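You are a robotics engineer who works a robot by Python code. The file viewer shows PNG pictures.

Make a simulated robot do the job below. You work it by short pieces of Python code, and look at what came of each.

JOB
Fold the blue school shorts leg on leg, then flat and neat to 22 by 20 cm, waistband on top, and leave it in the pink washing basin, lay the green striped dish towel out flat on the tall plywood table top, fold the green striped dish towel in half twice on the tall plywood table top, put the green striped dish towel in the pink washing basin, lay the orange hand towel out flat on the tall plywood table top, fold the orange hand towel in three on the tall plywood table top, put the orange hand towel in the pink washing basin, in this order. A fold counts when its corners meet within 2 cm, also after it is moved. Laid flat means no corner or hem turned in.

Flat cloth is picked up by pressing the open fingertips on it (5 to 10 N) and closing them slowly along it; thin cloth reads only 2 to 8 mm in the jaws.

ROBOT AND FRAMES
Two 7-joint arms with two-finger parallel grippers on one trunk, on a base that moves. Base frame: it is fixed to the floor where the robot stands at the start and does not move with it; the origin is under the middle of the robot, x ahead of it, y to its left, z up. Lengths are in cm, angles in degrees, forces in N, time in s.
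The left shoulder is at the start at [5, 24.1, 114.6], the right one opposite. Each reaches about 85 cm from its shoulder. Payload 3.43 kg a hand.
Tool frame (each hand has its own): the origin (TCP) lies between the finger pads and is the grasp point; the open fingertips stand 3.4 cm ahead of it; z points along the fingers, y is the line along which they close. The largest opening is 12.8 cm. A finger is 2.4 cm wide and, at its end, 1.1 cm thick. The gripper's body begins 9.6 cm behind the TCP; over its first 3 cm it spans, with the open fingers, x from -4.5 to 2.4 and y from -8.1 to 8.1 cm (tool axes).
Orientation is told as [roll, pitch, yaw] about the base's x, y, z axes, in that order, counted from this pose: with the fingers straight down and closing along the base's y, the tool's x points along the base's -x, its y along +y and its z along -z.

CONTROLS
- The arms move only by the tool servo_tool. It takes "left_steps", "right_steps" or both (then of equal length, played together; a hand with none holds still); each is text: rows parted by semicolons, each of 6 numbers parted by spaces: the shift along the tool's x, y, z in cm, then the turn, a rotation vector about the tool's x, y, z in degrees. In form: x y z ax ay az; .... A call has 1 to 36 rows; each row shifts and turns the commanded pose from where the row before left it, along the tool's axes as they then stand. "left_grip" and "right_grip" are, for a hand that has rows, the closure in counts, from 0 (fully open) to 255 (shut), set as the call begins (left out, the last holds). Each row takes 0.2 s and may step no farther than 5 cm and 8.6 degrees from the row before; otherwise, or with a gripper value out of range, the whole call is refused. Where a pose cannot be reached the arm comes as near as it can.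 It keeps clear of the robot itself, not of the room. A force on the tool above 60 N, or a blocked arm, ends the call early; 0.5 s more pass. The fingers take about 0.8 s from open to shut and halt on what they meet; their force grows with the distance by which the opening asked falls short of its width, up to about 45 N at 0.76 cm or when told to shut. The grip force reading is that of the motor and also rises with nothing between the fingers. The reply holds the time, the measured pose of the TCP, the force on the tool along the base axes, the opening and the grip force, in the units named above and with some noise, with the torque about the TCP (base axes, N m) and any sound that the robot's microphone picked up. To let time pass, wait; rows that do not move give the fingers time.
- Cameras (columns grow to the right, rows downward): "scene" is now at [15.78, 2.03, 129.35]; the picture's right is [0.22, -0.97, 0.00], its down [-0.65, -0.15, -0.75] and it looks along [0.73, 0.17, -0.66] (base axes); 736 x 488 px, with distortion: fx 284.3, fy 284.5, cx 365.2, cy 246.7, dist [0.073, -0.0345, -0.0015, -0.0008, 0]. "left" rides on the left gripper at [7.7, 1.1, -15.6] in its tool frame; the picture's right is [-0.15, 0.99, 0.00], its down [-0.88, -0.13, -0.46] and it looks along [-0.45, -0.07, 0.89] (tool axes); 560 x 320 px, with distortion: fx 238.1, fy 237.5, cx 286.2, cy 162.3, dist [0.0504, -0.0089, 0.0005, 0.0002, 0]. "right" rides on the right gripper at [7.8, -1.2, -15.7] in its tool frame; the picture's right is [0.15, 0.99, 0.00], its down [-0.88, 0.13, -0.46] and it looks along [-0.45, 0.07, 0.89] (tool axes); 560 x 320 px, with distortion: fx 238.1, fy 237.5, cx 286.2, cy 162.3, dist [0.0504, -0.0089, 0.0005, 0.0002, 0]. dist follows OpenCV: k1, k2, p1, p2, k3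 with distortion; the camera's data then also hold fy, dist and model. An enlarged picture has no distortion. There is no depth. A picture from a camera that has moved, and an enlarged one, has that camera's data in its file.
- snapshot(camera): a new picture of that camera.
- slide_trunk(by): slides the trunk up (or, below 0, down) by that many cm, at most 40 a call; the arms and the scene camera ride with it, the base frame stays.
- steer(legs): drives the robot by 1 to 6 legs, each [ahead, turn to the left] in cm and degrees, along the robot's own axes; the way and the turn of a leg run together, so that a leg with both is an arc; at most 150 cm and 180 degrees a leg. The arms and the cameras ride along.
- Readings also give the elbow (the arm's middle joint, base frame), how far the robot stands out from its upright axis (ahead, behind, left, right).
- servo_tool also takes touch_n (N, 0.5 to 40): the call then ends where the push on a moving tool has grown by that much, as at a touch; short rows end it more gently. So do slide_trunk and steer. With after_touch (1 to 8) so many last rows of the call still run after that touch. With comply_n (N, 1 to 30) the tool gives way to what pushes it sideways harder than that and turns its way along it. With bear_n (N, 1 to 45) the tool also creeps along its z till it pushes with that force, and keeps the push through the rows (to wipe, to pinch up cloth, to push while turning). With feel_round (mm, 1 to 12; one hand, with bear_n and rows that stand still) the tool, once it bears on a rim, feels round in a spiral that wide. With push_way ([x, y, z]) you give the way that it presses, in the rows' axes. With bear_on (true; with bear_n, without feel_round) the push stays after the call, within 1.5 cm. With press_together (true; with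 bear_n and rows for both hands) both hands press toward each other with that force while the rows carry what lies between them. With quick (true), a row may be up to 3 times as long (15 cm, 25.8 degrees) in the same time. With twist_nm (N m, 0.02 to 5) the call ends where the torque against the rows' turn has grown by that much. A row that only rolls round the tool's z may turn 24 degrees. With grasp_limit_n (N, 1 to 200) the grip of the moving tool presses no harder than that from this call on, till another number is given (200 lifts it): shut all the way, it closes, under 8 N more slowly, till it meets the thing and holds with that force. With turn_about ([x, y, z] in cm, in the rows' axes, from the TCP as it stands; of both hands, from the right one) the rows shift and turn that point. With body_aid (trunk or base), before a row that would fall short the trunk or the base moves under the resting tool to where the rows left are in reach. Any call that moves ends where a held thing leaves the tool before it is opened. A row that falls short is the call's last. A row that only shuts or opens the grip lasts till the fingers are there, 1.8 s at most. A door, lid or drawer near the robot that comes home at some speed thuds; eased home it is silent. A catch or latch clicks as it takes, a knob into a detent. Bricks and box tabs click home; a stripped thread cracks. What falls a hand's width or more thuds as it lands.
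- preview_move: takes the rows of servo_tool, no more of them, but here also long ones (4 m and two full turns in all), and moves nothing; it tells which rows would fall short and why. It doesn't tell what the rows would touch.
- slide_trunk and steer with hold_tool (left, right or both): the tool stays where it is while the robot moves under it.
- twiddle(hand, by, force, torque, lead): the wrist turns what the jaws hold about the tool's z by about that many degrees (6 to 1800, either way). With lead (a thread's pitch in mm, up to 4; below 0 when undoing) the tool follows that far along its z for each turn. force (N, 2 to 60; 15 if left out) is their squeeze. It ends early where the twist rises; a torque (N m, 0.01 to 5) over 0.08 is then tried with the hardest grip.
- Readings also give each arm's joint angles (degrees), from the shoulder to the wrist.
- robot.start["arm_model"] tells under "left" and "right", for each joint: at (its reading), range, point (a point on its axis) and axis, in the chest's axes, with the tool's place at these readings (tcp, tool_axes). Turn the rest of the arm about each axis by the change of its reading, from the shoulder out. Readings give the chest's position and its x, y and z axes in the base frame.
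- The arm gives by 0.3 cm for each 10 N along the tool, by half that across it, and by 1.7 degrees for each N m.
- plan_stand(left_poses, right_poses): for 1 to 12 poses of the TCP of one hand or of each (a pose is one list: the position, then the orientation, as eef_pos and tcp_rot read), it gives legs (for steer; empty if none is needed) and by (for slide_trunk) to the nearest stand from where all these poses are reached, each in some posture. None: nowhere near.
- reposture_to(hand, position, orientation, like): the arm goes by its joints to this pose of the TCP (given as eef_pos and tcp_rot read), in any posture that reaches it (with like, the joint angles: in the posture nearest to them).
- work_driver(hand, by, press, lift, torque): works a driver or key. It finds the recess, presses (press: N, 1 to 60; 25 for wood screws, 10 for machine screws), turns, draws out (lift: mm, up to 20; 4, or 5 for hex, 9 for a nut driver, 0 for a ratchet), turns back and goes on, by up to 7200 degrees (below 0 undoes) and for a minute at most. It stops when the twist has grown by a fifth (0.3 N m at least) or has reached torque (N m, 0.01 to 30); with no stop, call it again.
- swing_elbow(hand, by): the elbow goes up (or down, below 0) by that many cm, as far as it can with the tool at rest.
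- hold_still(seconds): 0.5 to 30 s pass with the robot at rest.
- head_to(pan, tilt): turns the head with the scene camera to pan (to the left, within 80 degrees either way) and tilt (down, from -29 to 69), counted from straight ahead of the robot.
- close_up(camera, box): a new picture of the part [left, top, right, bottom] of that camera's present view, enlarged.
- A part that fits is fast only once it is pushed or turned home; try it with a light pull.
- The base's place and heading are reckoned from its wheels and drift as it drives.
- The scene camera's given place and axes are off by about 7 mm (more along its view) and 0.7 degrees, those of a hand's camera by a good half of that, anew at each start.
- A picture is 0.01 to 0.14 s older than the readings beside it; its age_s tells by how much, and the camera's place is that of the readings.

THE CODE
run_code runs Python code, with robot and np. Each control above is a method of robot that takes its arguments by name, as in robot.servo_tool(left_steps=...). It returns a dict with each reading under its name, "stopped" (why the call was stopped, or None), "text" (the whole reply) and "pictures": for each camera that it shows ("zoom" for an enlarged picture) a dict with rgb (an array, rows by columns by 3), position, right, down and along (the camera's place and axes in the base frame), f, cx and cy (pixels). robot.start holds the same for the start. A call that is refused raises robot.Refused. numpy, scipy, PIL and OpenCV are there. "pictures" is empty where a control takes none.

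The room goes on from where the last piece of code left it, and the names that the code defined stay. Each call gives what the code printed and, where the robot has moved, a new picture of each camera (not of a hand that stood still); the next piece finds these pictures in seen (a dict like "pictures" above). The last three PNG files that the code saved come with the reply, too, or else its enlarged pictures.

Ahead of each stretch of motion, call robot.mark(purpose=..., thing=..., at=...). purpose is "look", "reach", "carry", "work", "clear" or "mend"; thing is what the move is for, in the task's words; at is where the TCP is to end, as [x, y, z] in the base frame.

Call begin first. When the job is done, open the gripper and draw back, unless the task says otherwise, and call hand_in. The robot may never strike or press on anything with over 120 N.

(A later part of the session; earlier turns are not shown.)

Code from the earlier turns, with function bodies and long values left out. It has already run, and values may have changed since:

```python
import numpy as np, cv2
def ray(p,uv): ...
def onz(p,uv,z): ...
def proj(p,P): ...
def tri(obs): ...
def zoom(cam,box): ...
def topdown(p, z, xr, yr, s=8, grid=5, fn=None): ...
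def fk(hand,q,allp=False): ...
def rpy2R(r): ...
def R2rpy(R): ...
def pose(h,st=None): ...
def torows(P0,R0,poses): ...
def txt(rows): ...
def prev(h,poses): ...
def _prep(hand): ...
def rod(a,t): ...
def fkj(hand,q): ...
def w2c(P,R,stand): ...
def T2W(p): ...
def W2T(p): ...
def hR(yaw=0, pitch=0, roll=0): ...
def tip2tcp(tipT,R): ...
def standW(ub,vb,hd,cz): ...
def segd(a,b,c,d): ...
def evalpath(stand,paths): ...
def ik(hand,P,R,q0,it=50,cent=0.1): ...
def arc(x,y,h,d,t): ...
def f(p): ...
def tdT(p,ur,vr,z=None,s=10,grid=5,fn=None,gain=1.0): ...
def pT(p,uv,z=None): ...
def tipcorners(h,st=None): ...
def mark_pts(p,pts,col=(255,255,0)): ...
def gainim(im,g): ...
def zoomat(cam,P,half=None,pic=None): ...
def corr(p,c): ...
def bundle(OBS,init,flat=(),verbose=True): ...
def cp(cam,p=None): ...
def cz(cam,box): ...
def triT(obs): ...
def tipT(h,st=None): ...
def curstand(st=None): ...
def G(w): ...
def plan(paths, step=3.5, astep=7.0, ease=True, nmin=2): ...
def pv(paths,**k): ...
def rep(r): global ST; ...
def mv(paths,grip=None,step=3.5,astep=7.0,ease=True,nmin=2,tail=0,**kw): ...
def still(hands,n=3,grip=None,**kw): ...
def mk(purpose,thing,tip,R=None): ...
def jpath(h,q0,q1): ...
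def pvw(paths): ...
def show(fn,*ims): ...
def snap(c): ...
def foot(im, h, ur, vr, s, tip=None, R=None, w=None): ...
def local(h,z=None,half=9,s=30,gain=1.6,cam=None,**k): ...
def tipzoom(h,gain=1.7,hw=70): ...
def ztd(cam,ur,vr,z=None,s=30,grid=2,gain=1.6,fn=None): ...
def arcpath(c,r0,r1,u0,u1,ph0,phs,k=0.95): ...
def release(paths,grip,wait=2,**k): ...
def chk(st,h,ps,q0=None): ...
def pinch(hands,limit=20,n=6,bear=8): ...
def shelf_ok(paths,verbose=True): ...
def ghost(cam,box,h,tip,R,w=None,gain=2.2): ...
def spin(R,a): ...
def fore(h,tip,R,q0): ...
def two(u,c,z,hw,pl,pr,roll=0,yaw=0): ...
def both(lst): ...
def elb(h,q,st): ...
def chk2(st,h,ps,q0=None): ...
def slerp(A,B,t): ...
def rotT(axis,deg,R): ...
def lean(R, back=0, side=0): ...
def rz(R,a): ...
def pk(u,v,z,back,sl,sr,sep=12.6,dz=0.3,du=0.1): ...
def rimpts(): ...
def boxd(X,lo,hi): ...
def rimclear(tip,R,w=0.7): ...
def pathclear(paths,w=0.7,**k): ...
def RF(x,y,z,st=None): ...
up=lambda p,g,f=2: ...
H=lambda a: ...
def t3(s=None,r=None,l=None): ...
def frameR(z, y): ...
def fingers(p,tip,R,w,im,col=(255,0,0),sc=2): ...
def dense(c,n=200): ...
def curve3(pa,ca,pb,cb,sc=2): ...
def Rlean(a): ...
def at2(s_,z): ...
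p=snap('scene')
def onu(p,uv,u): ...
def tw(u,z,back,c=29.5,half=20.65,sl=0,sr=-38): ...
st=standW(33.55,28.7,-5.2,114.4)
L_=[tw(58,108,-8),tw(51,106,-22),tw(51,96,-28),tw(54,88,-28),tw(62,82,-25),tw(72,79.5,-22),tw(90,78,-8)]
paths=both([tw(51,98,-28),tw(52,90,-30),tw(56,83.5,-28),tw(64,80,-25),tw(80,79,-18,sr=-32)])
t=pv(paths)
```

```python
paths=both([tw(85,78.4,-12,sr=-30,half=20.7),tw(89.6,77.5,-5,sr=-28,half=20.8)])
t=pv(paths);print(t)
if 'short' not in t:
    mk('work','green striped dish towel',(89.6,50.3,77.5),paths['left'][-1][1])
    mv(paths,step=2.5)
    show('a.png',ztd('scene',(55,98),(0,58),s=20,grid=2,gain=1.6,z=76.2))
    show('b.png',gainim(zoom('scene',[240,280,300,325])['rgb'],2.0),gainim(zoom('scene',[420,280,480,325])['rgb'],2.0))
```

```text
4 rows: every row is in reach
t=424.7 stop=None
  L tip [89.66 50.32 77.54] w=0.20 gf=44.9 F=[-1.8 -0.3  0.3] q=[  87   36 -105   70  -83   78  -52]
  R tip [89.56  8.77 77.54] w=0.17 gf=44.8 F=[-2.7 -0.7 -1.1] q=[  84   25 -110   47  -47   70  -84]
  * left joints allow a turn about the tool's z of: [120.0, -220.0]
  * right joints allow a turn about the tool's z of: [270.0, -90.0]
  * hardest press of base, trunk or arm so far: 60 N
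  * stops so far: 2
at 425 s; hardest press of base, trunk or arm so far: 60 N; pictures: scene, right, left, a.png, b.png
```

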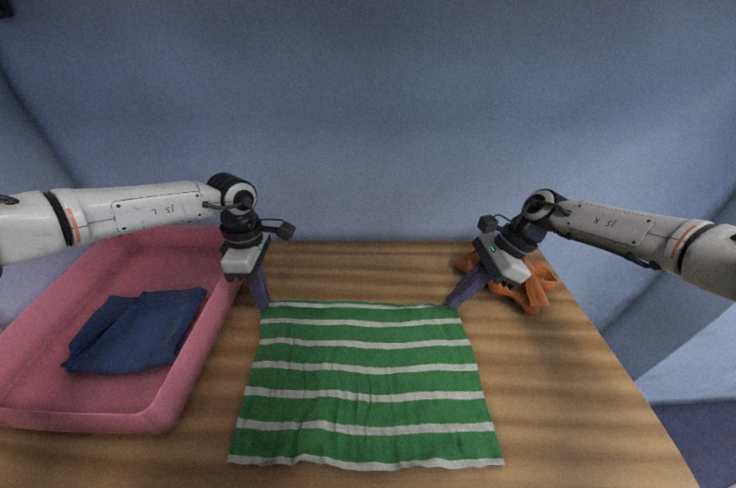

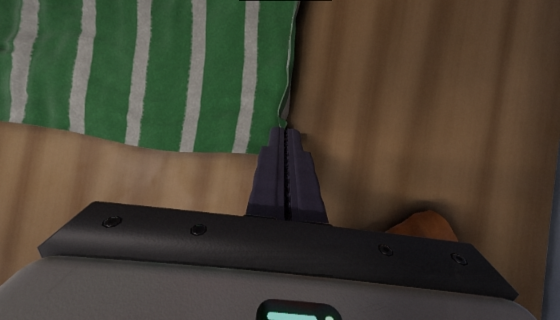

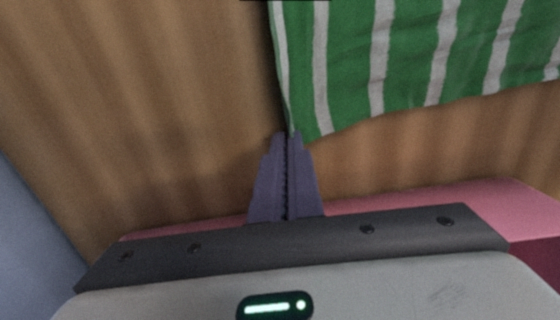

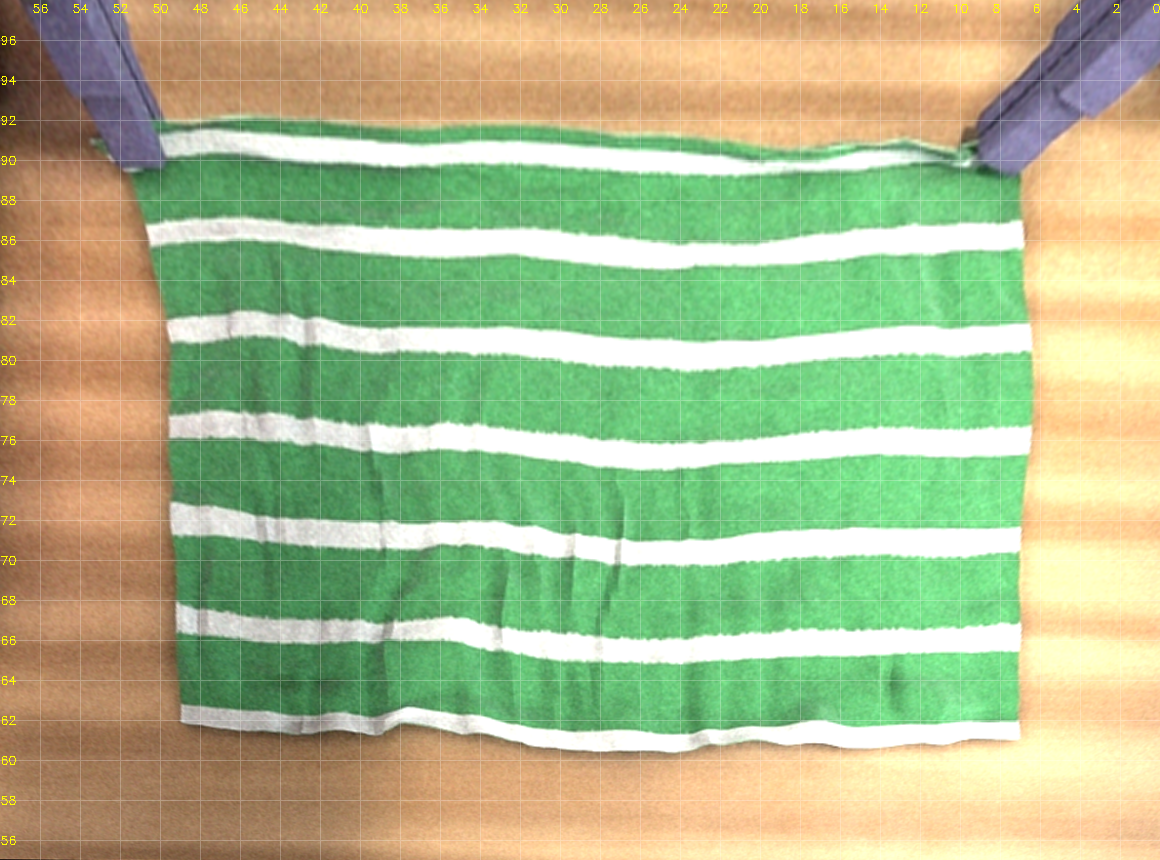

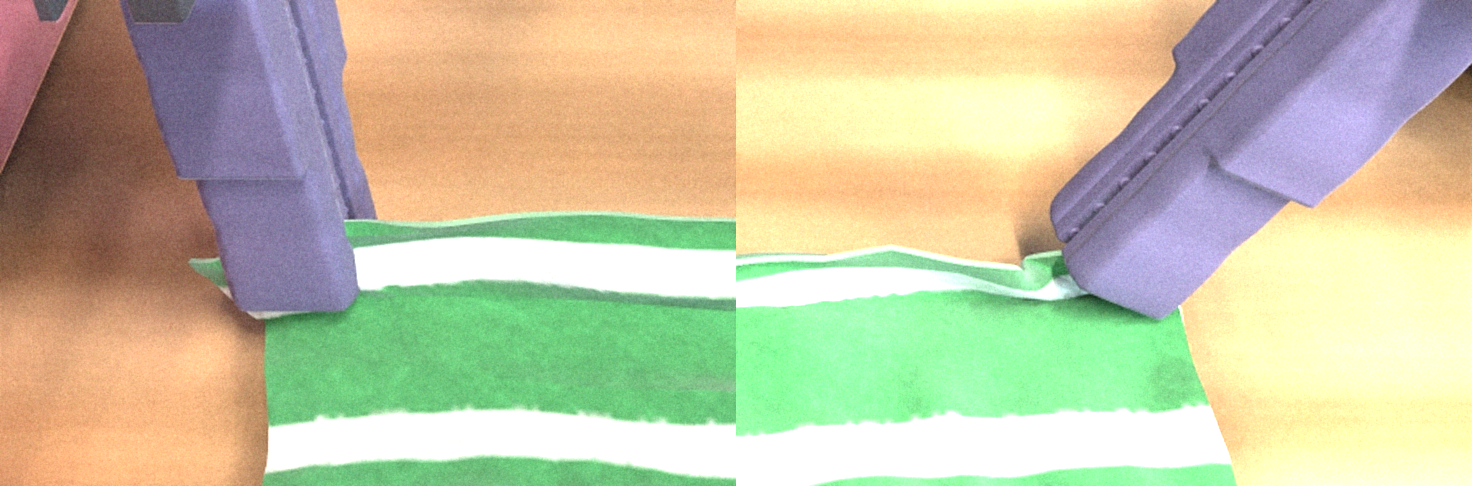

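```python
paths={'left':[((93.6,50.7,77.0),lean(hR(90),7,3)),((94,50.7,79.5),lean(hR(90),9,4)),((92.5,49.5,84),lean(hR(90),5,6))],
       'right':[((93.5,8.4,77.1),lean(hR(-90),9,-18)),((93.9,8.4,79.6),lean(hR(-90),11,-16)),((92.5,8.6,84),lean(hR(-90),6,-12))]}
t=pv(paths,step=1.8);print(t)
if 'short' not in t:
    mk('clear','green striped dish towel',(92.5,49.5,84),paths['left'][-1][1])
    release(paths,{'left':2.0,'right':2.0},wait=3,step=1.8)
    show('a.png',ztd('scene',(55,98),(0,58),s=20,grid=2,gain=1.6,z=76.1))
    show('b.png',gainim(zoom('scene',[240,275,300,320])['rgb'],2.0),gainim(zoom('scene',[420,275,480,320])['rgb'],2.0))
```

```text
8 rows: every row is in reach
t=427.9 stop=None
  L tip [92.4  49.57 83.93] w=2.00 gf=0.1 F=[-0.2  1.9 -0.7] q=[  93   44 -102   80  -85   72  -50]
  R tip [92.53  8.54 84.01] w=1.98 gf=0.1 F=[-1.1 -2.5 -0.4] q=[ 100   24 -119   65  -62   61  -64]
  * left joints allow a turn about the tool's z of: [120.0, -220.0]
  * right joints allow a turn about the tool's z of: [250.0, -110.0]
  * hardest press of base, trunk or arm so far: 60 N
  * stops so far: 2
at 428 s; hardest press of base, trunk or arm so far: 60 N; pictures: scene, right, left, a.png, b.png
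```

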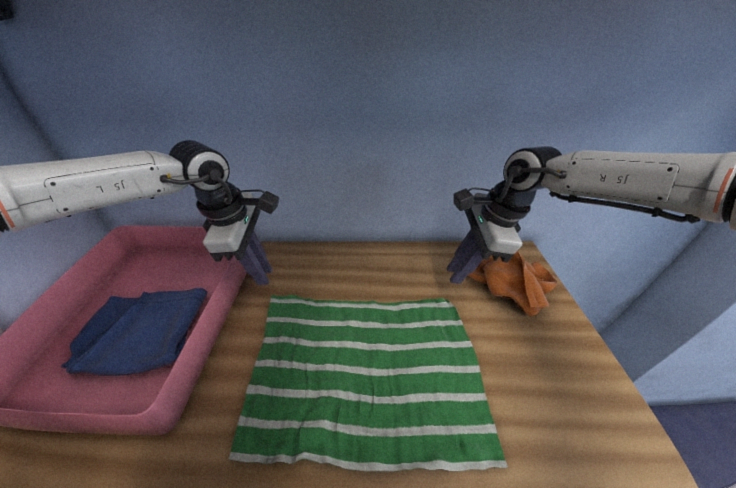

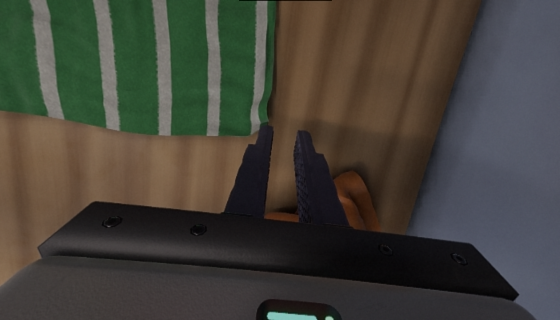

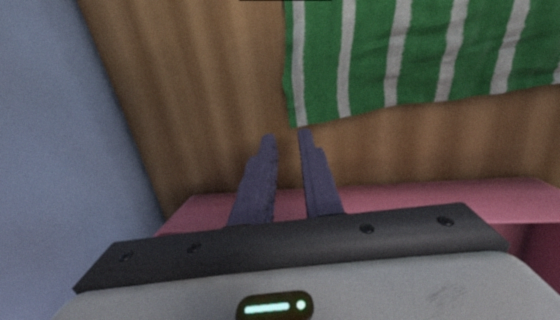

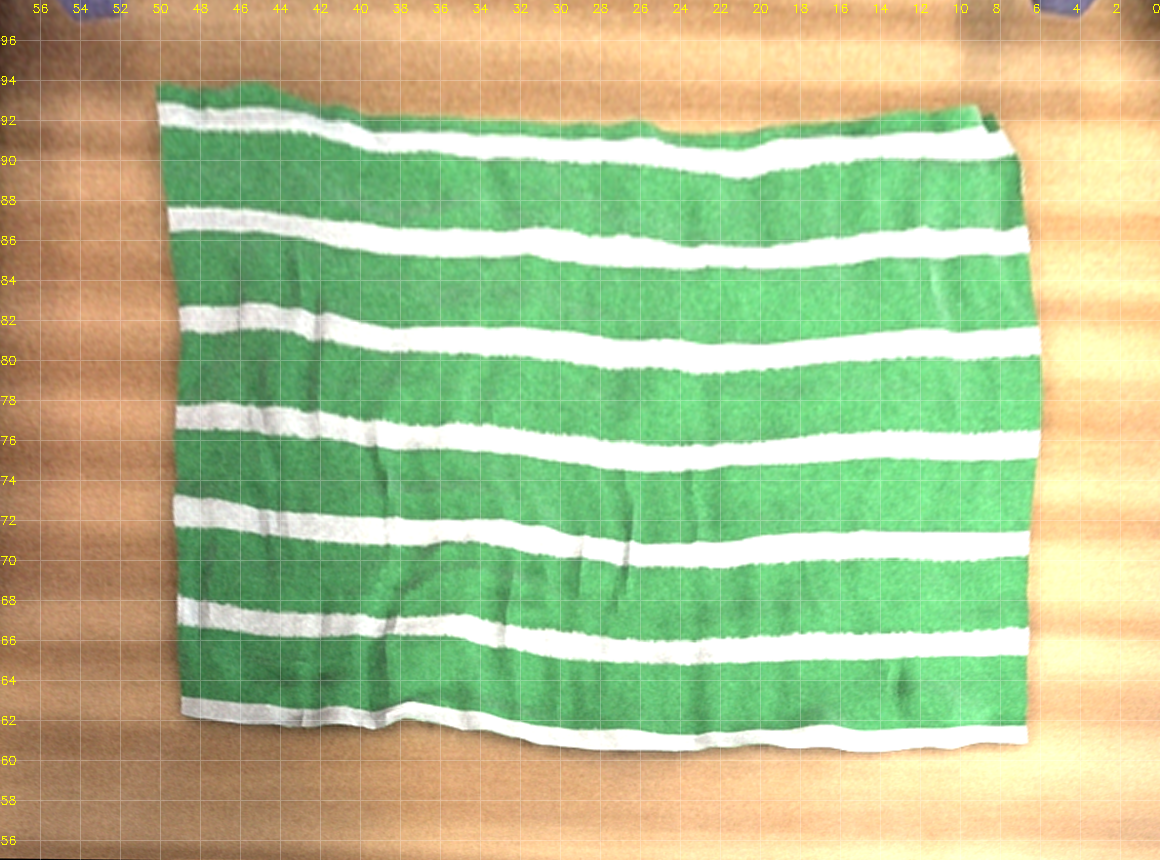

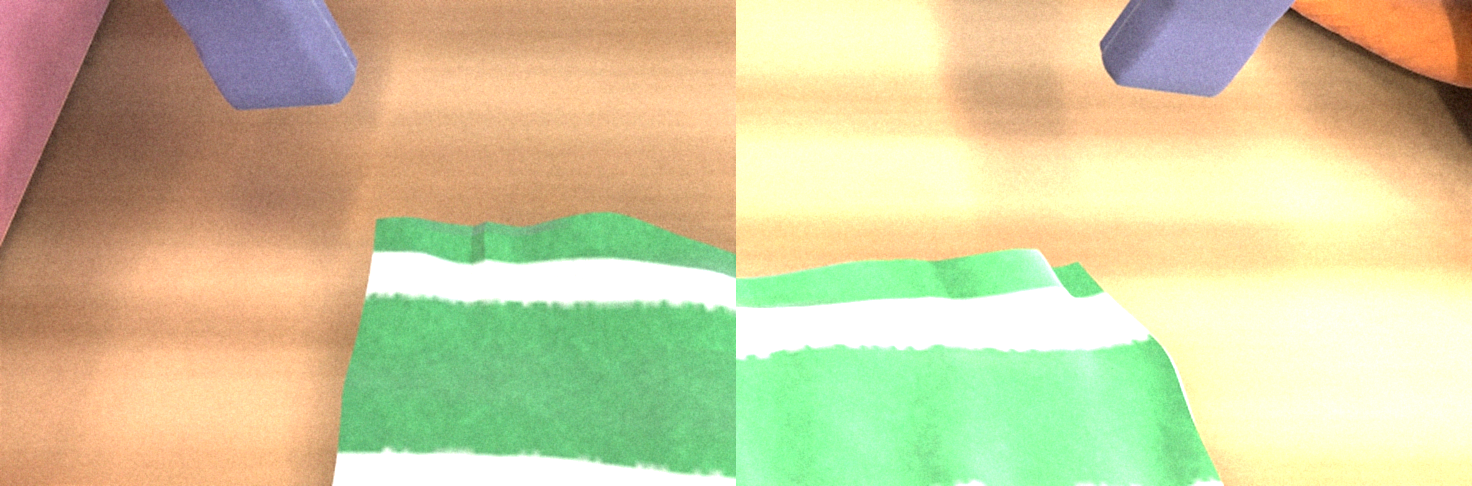

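```python
gr=cz('right',[235,90,295,145]);gs=cz('scene',[428,288,464,312])
show('a.png',gainim(gr['rgb'],2.0),gainim(gs['rgb'],1.8))
show('b.png',gainim(zoom('scene',[260,285,460,330])['rgb'],1.8),gainim(zoom('left',[265,60,335,135])['rgb'],1.9))
```

```text
at 428 s; hardest press of base, trunk or arm so far: 60 N; pictures: a.png, b.png
```

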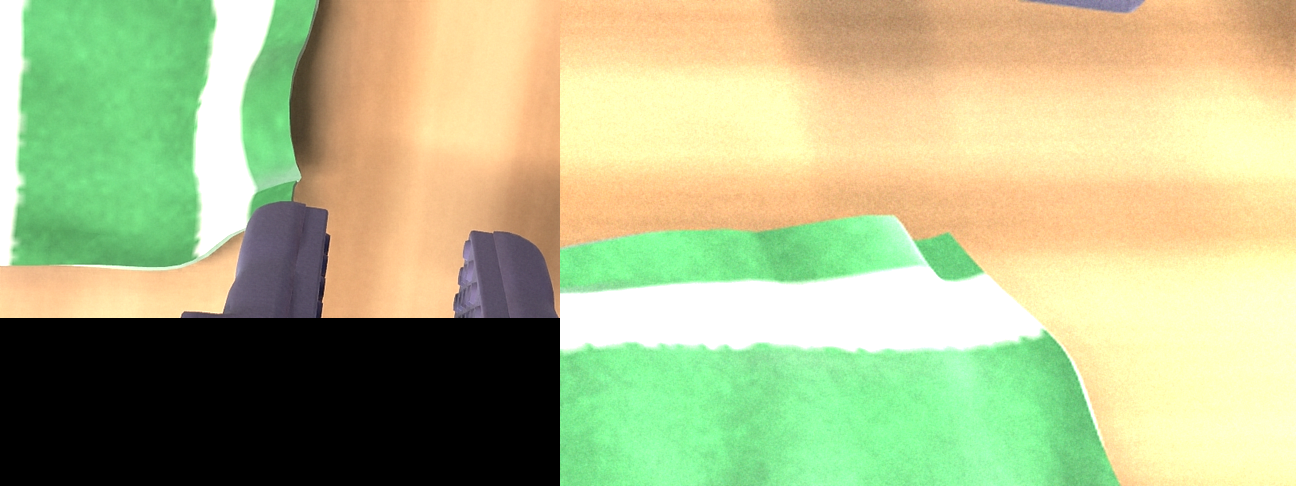

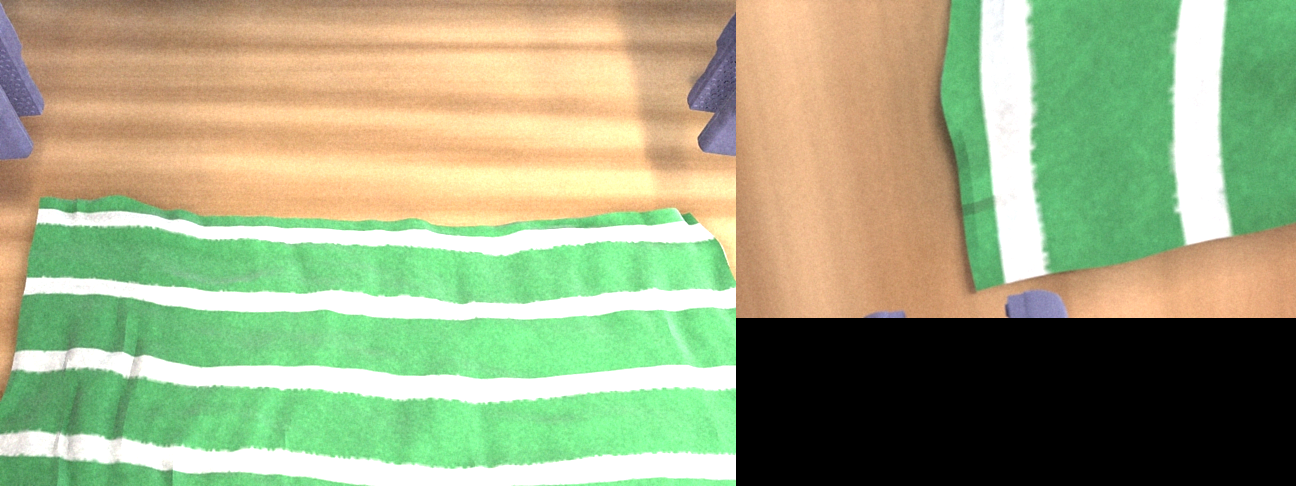

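```python
rep(robot.hold_still(seconds=1.5))
RLa=lean(hR(90),-2.5,6);RRa=lean(hR(-90),-2.5,-8)
PL=np.array([92.4,48.6,76.2]);PR=np.array([91.2,9.0,76.2])
st=curstand()
for bk,sd in ((22,22),(28,24)):
    chk2(st,'left',[(PL,RLa),((77.8,48,88),lean(hR(90),12,14)),((64.5,47.3,77.2),lean(hR(90),bk,sd)),((60.5,47.3,77.2),lean(hR(90),bk-12,sd))])
    chk2(st,'right',[(PR,RRa),((76.6,8.5,88),lean(hR(-90),12,-14)),((63.2,7.9,77.2),lean(hR(-90),bk,-sd+6)),((59.2,7.9,77.2),lean(hR(-90),bk-8,-sd+6))])
    print(rimclear((64.5,47.3,77.2),lean(hR(90),bk,sd)))
```

```text
t=429.4 stop=None
  L tip [92.41 49.55 83.94] w=2.00 gf=0.1 F=[-0.2  1.8 -0.8] q=[  93   44 -102   80  -85   72  -50]
  R tip [92.55  8.53 83.99] w=1.98 gf=0.2 F=[-1.1 -2.5 -0.3] q=[ 100   24 -119   65  -62   61  -64]
  * hardest press of base, trunk or arm so far: 60 N
  * stops so far: 2
   l [92.4 48.6 76.2] err 0.0/0.0 [ 80  35 -95  63 -86  75 -58] elbow [ 68.  66. 110.] wrist [ 94.  51. 103.]
   l [77.8 48.  88. ] err 0.0/0.0 [ 86  70 -88 125 -95  71 -31] elbow [ 56.  80. 114.] wrist [ 72.  55. 114.]
   l [64.5 47.3 77.2] err 0.9/2.3 [  60   89 -106  144 -145   37  -16] elbow [ 45.  83. 113.] wrist [ 55.  57. 100.]
   l [60.5 47.3 77.2] err 0.9/2.6 [  62   89 -102  144 -121   43  -27] elbow [ 46.  83. 113.] wrist [ 56.  57. 102.]
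   r [91.2  9.  76.2] err 0.0/0.0 [  82   17 -100   48  -79   74  -66] elbow [ 65.  -6. 110.] wrist [ 92.   5. 103.]
   r [76.6  8.5 88. ] err 0.0/0.0 [ 91  56 -93 118 -93  69 -34] elbow [ 53. -22. 115.] wrist [ 71.   2. 114.]
   r [63.2  7.9 77.2] err 0.3/0.6 [  69   75 -108  144 -143   51  -15] elbow [ 43. -26. 111.] wrist [ 53.   0. 101.]
   r [59.2  7.9 77.2] err 0.9/2.2 [  73   76 -109  144 -128   53  -21] elbow [ 42. -26. 111.] wrist [ 53.   0. 102.]
6.0
   l [92.4 48.6 76.2] err 0.0/0.0 [ 80  35 -95  63 -86  75 -58] elbow [ 68.  66. 110.] wrist [ 94.  51. 103.]
   l [77.8 48.  88. ] err 0.0/0.0 [ 86  70 -88 125 -95  71 -31] elbow [ 56.  80. 114.] wrist [ 72.  55. 114.]
   l [64.5 47.3 77.2] err 1.0/2.5 [  79   92 -132  144 -164   29   -7] elbow [ 44.  83. 114.] wrist [53. 58. 99.]
   l [60.5 47.3 77.2] err 1.4/3.9 [  78   94 -125  144 -129   34  -30] elbow [ 43.  83. 114.] wrist [ 54.  58. 101.]
   r [91.2  9.  76.2] err 0.0/0.0 [  82   17 -100   48  -79   74  -66] elbow [ 65.  -6. 110.] wrist [ 92.   5. 103.]
   r [76.6  8.5 88. ] err 0.0/0.0 [ 91  56 -93 118 -93  69 -34] elbow [ 53. -22. 115.] wrist [ 71.   2. 114.]
   r [63.2  7.9 77.2] err 0.7/1.4 [  64   79 -110  144 -155   43  -13] elbow [ 40. -26. 111.] wrist [ 51.  -0. 100.]
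   r [59.2  7.9 77.2] err 1.5/3.7 [  70   81 -112  144 -136   44  -23] elbow [ 40. -27. 112.] wrist [ 50.  -0. 101.]
6.0
at 429 s; hardest press of base, trunk or arm so far: 60 N; pictures: scene
```

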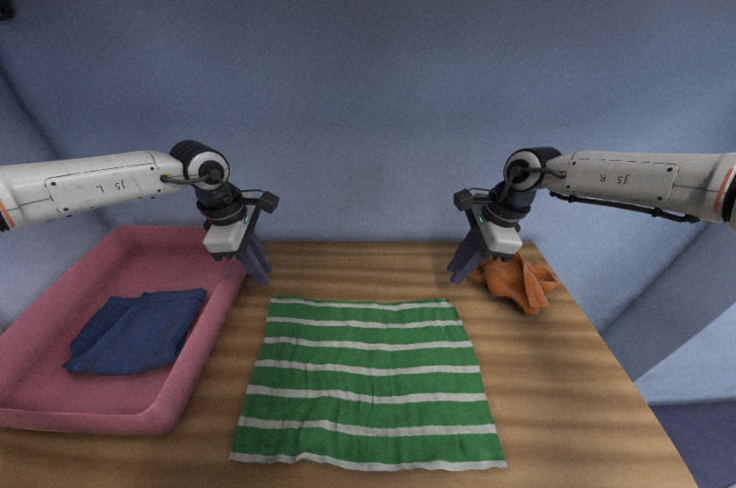

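```python
st=standW(33.54,28.7,-5.24,120.4)
chk2(st,'left',[(PL,RLa),((64.5,47.3,77.2),lean(hR(90),26,16)),((60.5,47.3,77.2),lean(hR(90),16,16))])
q_=chk2(st,'right',[(PR,RRa),((63.2,7.9,77.2),lean(hR(-90),26,-16)),((59.2,7.9,77.2),lean(hR(-90),16,-16))])
mk('reach','green striped dish towel',PL,RLa)
rep(robot.slide_trunk(by=6,hold_tool='both'))
paths={'left':[(PL+[0,0,4],RLa),(PL+[0,0,1.8],RLa)],'right':[(PR+[0,0,4],RRa),(PR+[0,0,2.0],RRa)]}
t=pv(paths);print(t)
if 'short' not in t:
    mv(paths,grip={'left':3.2,'right':3.2},step=2.5)
    show('a.png',local('left',half=6,s=40,z=76.1),local('right',half=6,s=40,z=76.2,gain=1.9))
```

```text
l [92.4 48.6 76.2] err 0.0/0.0 [ 74  32 -95  56 -88  71 -61] elbow [ 68.  64. 113.] wrist [ 94.  51. 103.]
   l [64.5 47.3 77.2] err 0.0/0.0 [ -37   48  -11  142 -159   60  -45] elbow [ 32.  76. 102.] wrist [ 53.  55. 101.]
   l [60.5 47.3 77.2] err 0.3/0.4 [ -35   51  -10  144 -149   69  -43] elbow [ 33.  77. 103.] wrist [ 53.  55. 102.]
   r [91.2  9.  76.2] err 0.0/0.0 [  76   13 -100   40  -80   71  -70] elbow [ 65.  -4. 113.] wrist [ 92.   5. 103.]
   r [63.2  7.9 77.2] err 0.0/0.0 [  29   72  -80  138 -161   50  -16] elbow [ 40. -25. 111.] wrist [ 52.   0. 101.]
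   r [59.2  7.9 77.2] err 0.0/0.0 [  24   73  -72  141 -146   55  -23] elbow [ 39. -25. 111.] wrist [ 52.   0. 102.]
t=430.9 stop=None
  L tip [92.39 49.53 83.89] w=2.00 gf=0.0 F=[-0.2  0.2 -1.4] q=[  87   42 -105   77  -87   66  -50]
  R tip [92.52  8.55 83.92] w=1.98 gf=0.1 F=[-2.  -2.2  0.5] q=[  94   23 -121   62  -62   56  -66]
  * hardest press of base, trunk or arm so far: 60 N
  * stops so far: 2
3 rows: every row is in reach
t=432.2 stop=None
  L tip [92.39 48.61 78.05] w=3.20 gf=0.1 F=[-0.2  1.5  0.9] q=[  80   32 -103   58  -80   69  -61]
  R tip [91.14  8.99 78.24] w=3.17 gf=0.0 F=[-2.  -2.   0.4] q=[  85   13 -121   44  -60   64  -71]
  * left joints allow a turn about the tool's z of: [110.0, -230.0]
  * right joints allow a turn about the tool's z of: [250.0, -100.0]
  * hardest press of base, trunk or arm so far: 60 N
  * stops so far: 2
at 432 s; hardest press of base, trunk or arm so far: 60 N; pictures: scene, right, left, a.png
```

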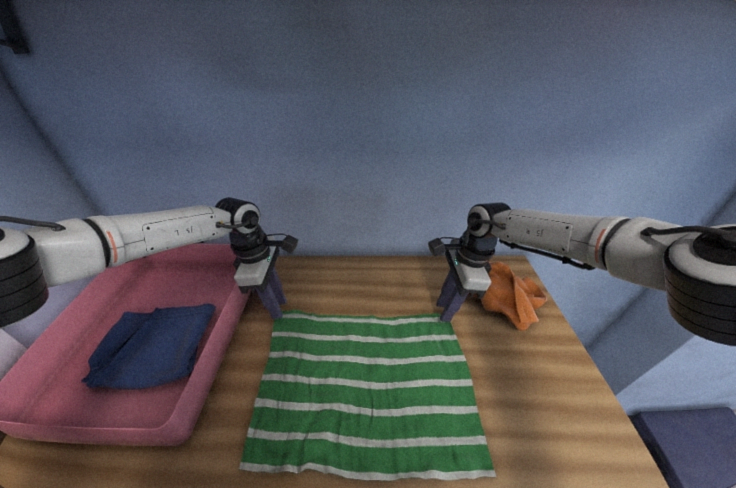

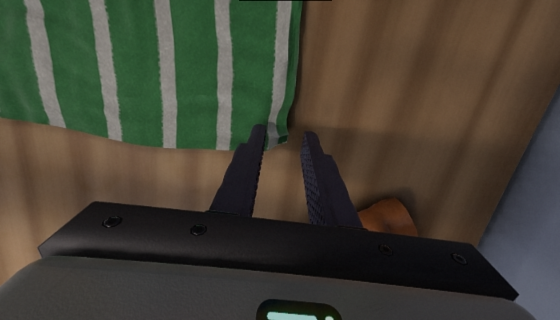

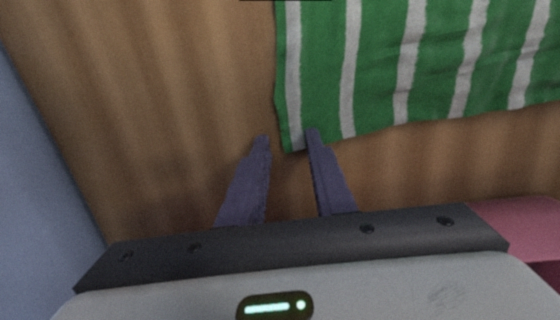

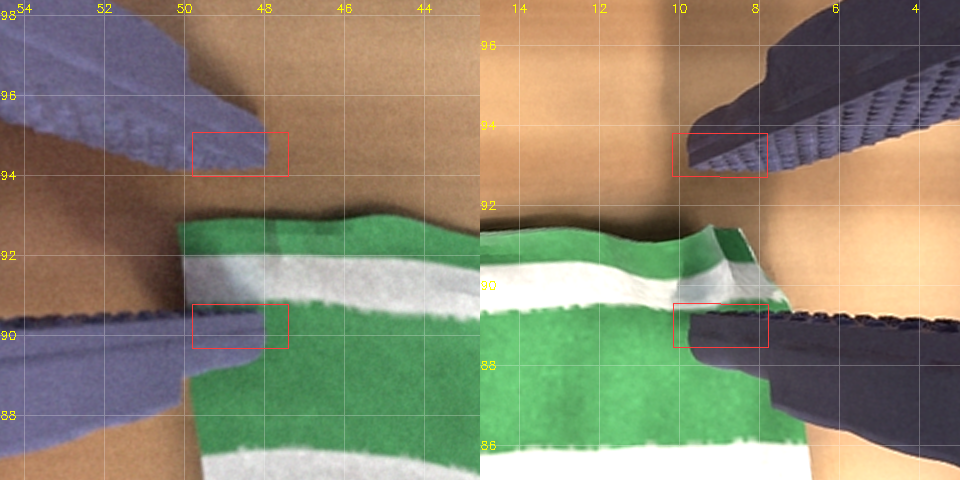

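```python
PL=np.array([91.8,48.6,76.2]);PR=np.array([90.3,8.9,76.2])
mv({'left':[(PL+[0,0,1.2],RLa),(PL+[0,0,-0.15],RLa)],'right':[(PR+[0,0,1.3],RRa),(PR+[0,0,-0.1],RRa)]},step=1.0,ease=False,touch_n=6)
pinch(['left','right'],limit=20,n=4,bear=6)
show('a.png',tipzoom('left',1.8,45),tipzoom('right',1.9,45))
show('b.png',gainim(zoom('scene',[255,295,305,335])['rgb'],2.0),gainim(zoom('scene',[420,295,470,335])['rgb'],2.0))
```

```text
t=433.5 stop=None
  L tip [91.78 48.57 76.22] w=3.20 gf=0.1 F=[-0.4  1.4  3.5] q=[  78   33 -104   59  -82   66  -60]
  R tip [90.36  8.83 76.28] w=3.15 gf=0.0 F=[-2.  -4.3  2.7] q=[  83   13 -121   44  -61   62  -70]
  * left joints allow a turn about the tool's z of: [110.0, -230.0]
  * right joints allow a turn about the tool's z of: [250.0, -100.0]
  * hardest press of base, trunk or arm so far: 60 N
  * stops so far: 2
t=434.5 stop=None
  L tip [91.79 48.57 76.21] w=3.17 gf=0.0 F=[-1.2  1.9  6.2] q=[  78   32 -104   59  -82   66  -59]
  R tip [90.36  8.83 76.26] w=3.15 gf=0.1 F=[-3.3 -4.5  6.2] q=[  83   13 -121   44  -61   62  -70]
  * left joints allow a turn about the tool's z of: [110.0, -230.0]
  * right joints allow a turn about the tool's z of: [250.0, -100.0]
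  * hardest press of base, trunk or arm so far: 60 N
  * stops so far: 2
t=437.5 stop=None
  L tip [91.83 48.53 76.23] w=0.30 gf=9.2 F=[-1.8  0.5  6.3] q=[  78   32 -104   58  -82   66  -60]
  R tip [90.37  8.92 76.28] w=0.25 gf=22.2 F=[-0.3 -1.3  6.6] q=[  83   13 -121   44  -61   62  -71]
  * left joints allow a turn about the tool's z of: [110.0, -230.0]
  * right joints allow a turn about the tool's z of: [250.0, -100.0]
  * hardest press of base, trunk or arm so far: 60 N
  * stops so far: 2
t=438.2 stop=None
  L tip [91.81 48.53 76.24] w=0.25 gf=17.2 F=[-1.7  0.6  6.2] q=[  78   32 -104   59  -82   66  -60]
  R tip [90.37  8.92 76.28] w=0.25 gf=22.5 F=[-0.2 -1.4  6.8] q=[  83   13 -121   44  -61   62  -71]
  * left joints allow a turn about the tool's z of: [110.0, -230.0]
  * right joints allow a turn about the tool's z of: [250.0, -100.0]
  * hardest press of base, trunk or arm so far: 60 N
  * stops so far: 2
at 438 s; hardest press of base, trunk or arm so far: 60 N; pictures: scene, right, left, a.png, b.png
```

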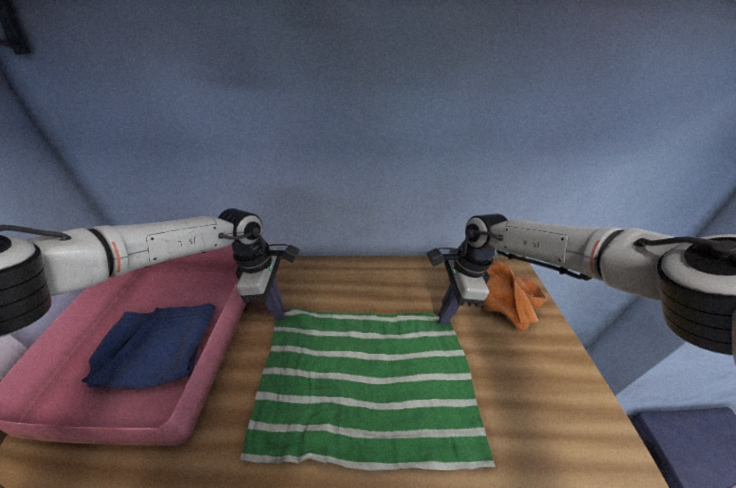

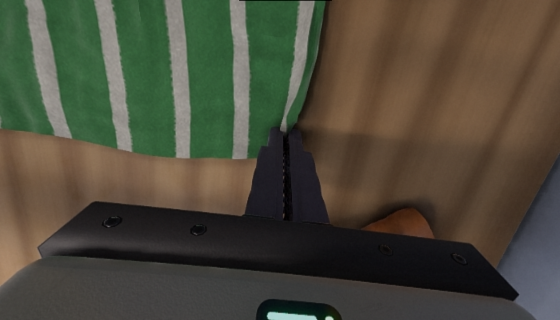

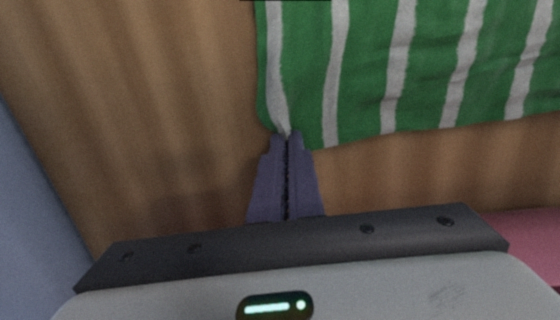

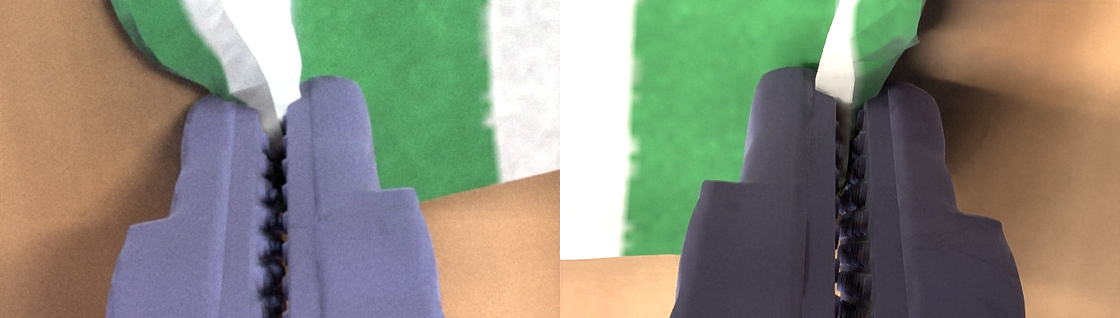

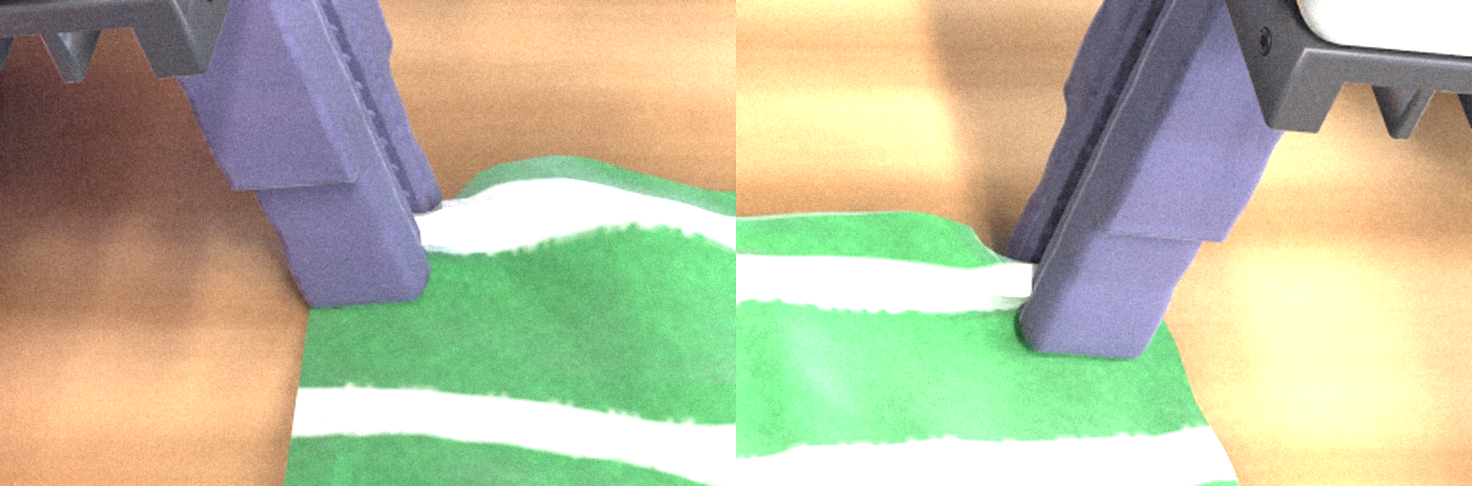

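```python
show('a.png',ztd('scene',(57,98),(0,56),s=22,grid=2,gain=1.6,z=76.1))
```

```text
at 438 s; hardest press of base, trunk or arm so far: 60 N; pictures: a.png
```

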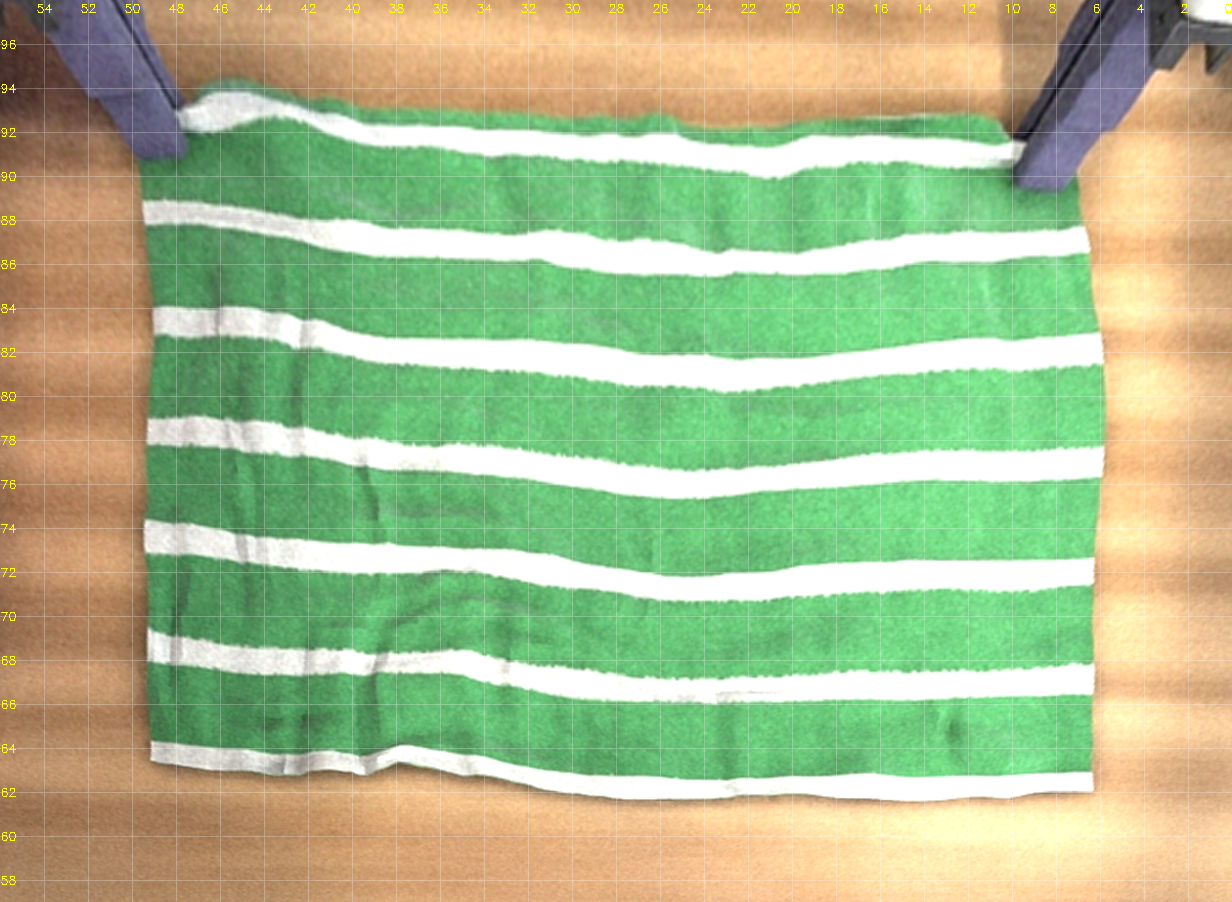

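```python
def fold(u,z,back,sl,sr,vl=47.4,vr=7.7,du=-1.4): return ((u,vl,z),lean(hR(90),back,sl)),((u+du,vr,z),lean(hR(-90),back,sr))
paths=both([fold(89.2,80.3,2,7,-9,48.4,8.8),fold(79,87.3,14,10,-11,48.0,8.3),fold(69,80.8,24,13,-13,47.5,7.8),fold(65.7,77.4,26,14,-14)])
t=pv(paths,step=2.8);print(t)
if 'short' not in t:
    mk('work','green striped dish towel',(65.7,47.4,77.4),paths['left'][-1][1])
    mv(paths,step=2.8)
    show('a.png',ztd('scene',(57,86),(0,56),s=22,grid=2,gain=1.6,z=76.3))
    show('b.png',local('left',half=7,s=36,z=76.3),local('right',half=7,s=36,z=76.3,gain=1.9))
```

```text
14 rows: every row is in reach
t=443.1 stop=None
  L tip [65.7  47.29 77.2 ] w=0.25 gf=18.1 F=[-0.7  0.9  0.2] q=[ -23   60  -27  141 -164   61  -28]
  R tip [64.23  7.74 77.07] w=0.25 gf=22.6 F=[-2.4 -1.1 -1.3] q=[  57   69 -109  137 -164   50   -4]
  * left joints allow a turn about the tool's z of: [140.0, -160.0]
  * right joints allow a turn about the tool's z of: [270.0, -160.0]
  * hardest press of base, trunk or arm so far: 60 N
  * stops so far: 2
at 443 s; hardest press of base, trunk or arm so far: 60 N; pictures: scene, right, left, a.png, b.png
```

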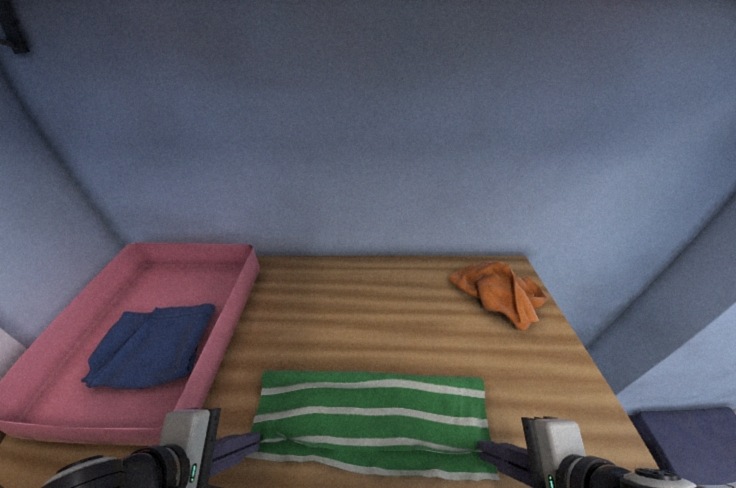

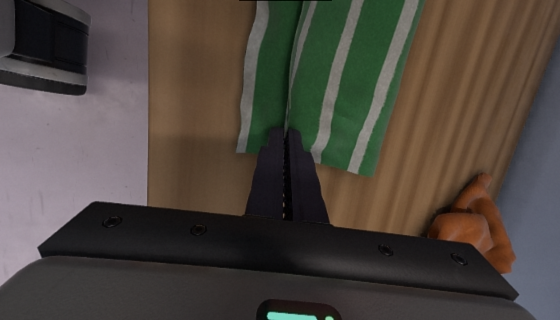

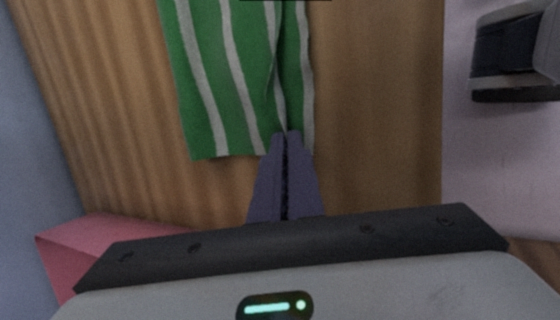

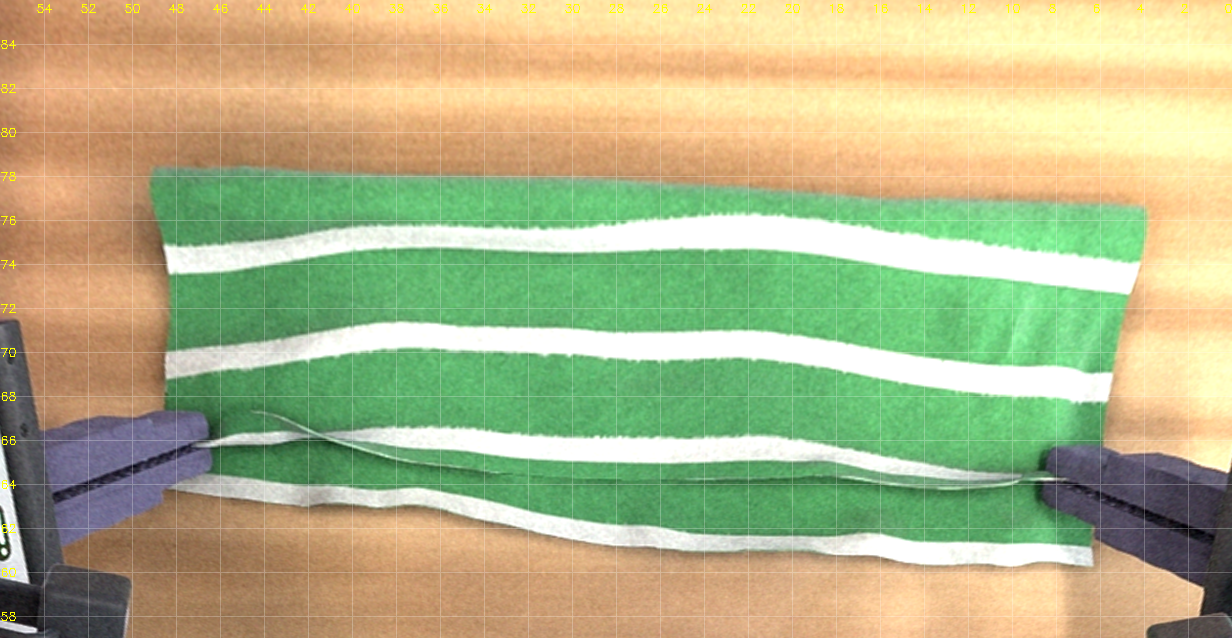

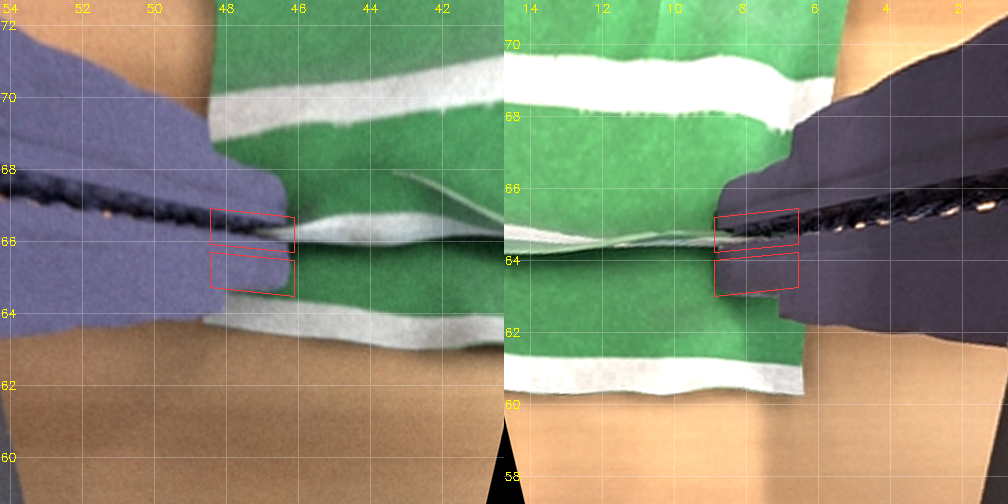

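```python
p1={'left':[((65.9,47.2,77.7),lean(hR(90),20,12)),((66.1,47.1,77.5),lean(hR(90),14,10))],
    'right':[((64.0,7.7,77.8),lean(hR(-90),20,-12)),((62.8,7.7,77.5),lean(hR(-90),14,-10))]}
t=pv(p1,step=1.5);print(t)
if 'short' not in t:
    mk('work','green striped dish towel',(62.8,7.7,77.5),p1['right'][-1][1])
    mv(p1,step=1.5)
    show('b.png',local('left',half=7,s=36,z=76.3),local('right',half=7,s=36,z=76.3,gain=1.9))
    p2={'left':[((61.6,47.1,77.15),lean(hR(90),6,8)),((61.2,47,80),lean(hR(90),5,8)),((63,45,85),lean(hR(80),5,6))],
        'right':[((58.3,7.7,77.15),lean(hR(-90),6,-8)),((57.9,7.8,80),lean(hR(-90),5,-8)),((61,7,85),lean(hR(-85),3,-8))]}
    print(pv(p2,step=1.8))
```

```text
3 rows: every row is in reach
t=444.3 stop=None
  L tip [66.06 47.14 77.41] w=0.25 gf=17.8 F=[-0.9  1.2 -0.4] q=[  -6   54  -30  138 -146   80  -32]
  R tip [62.8   7.76 77.54] w=0.25 gf=22.3 F=[-0.3 -1.9  1. ] q=[  65   64 -107  136 -141   60  -11]
  * left joints allow a turn about the tool's z of: [160.0, -250.0]
  * right joints allow a turn about the tool's z of: [250.0, -180.0]
  * hardest press of base, trunk or arm so far: 60 N
  * stops so far: 2
9 rows: left hand would fall short: row 6 (row 6: joint 4 at its end (1 is at the shoulder); short by 0.7 cm and 1.0 degrees; the last pose is in reach with the trunk moved by -20.0 cm; with body_aid the robot looks for a place from which the rows are in reach)
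at 444 s; hardest press of base, trunk or arm so far: 60 N; pictures: scene, right, left, b.png
```

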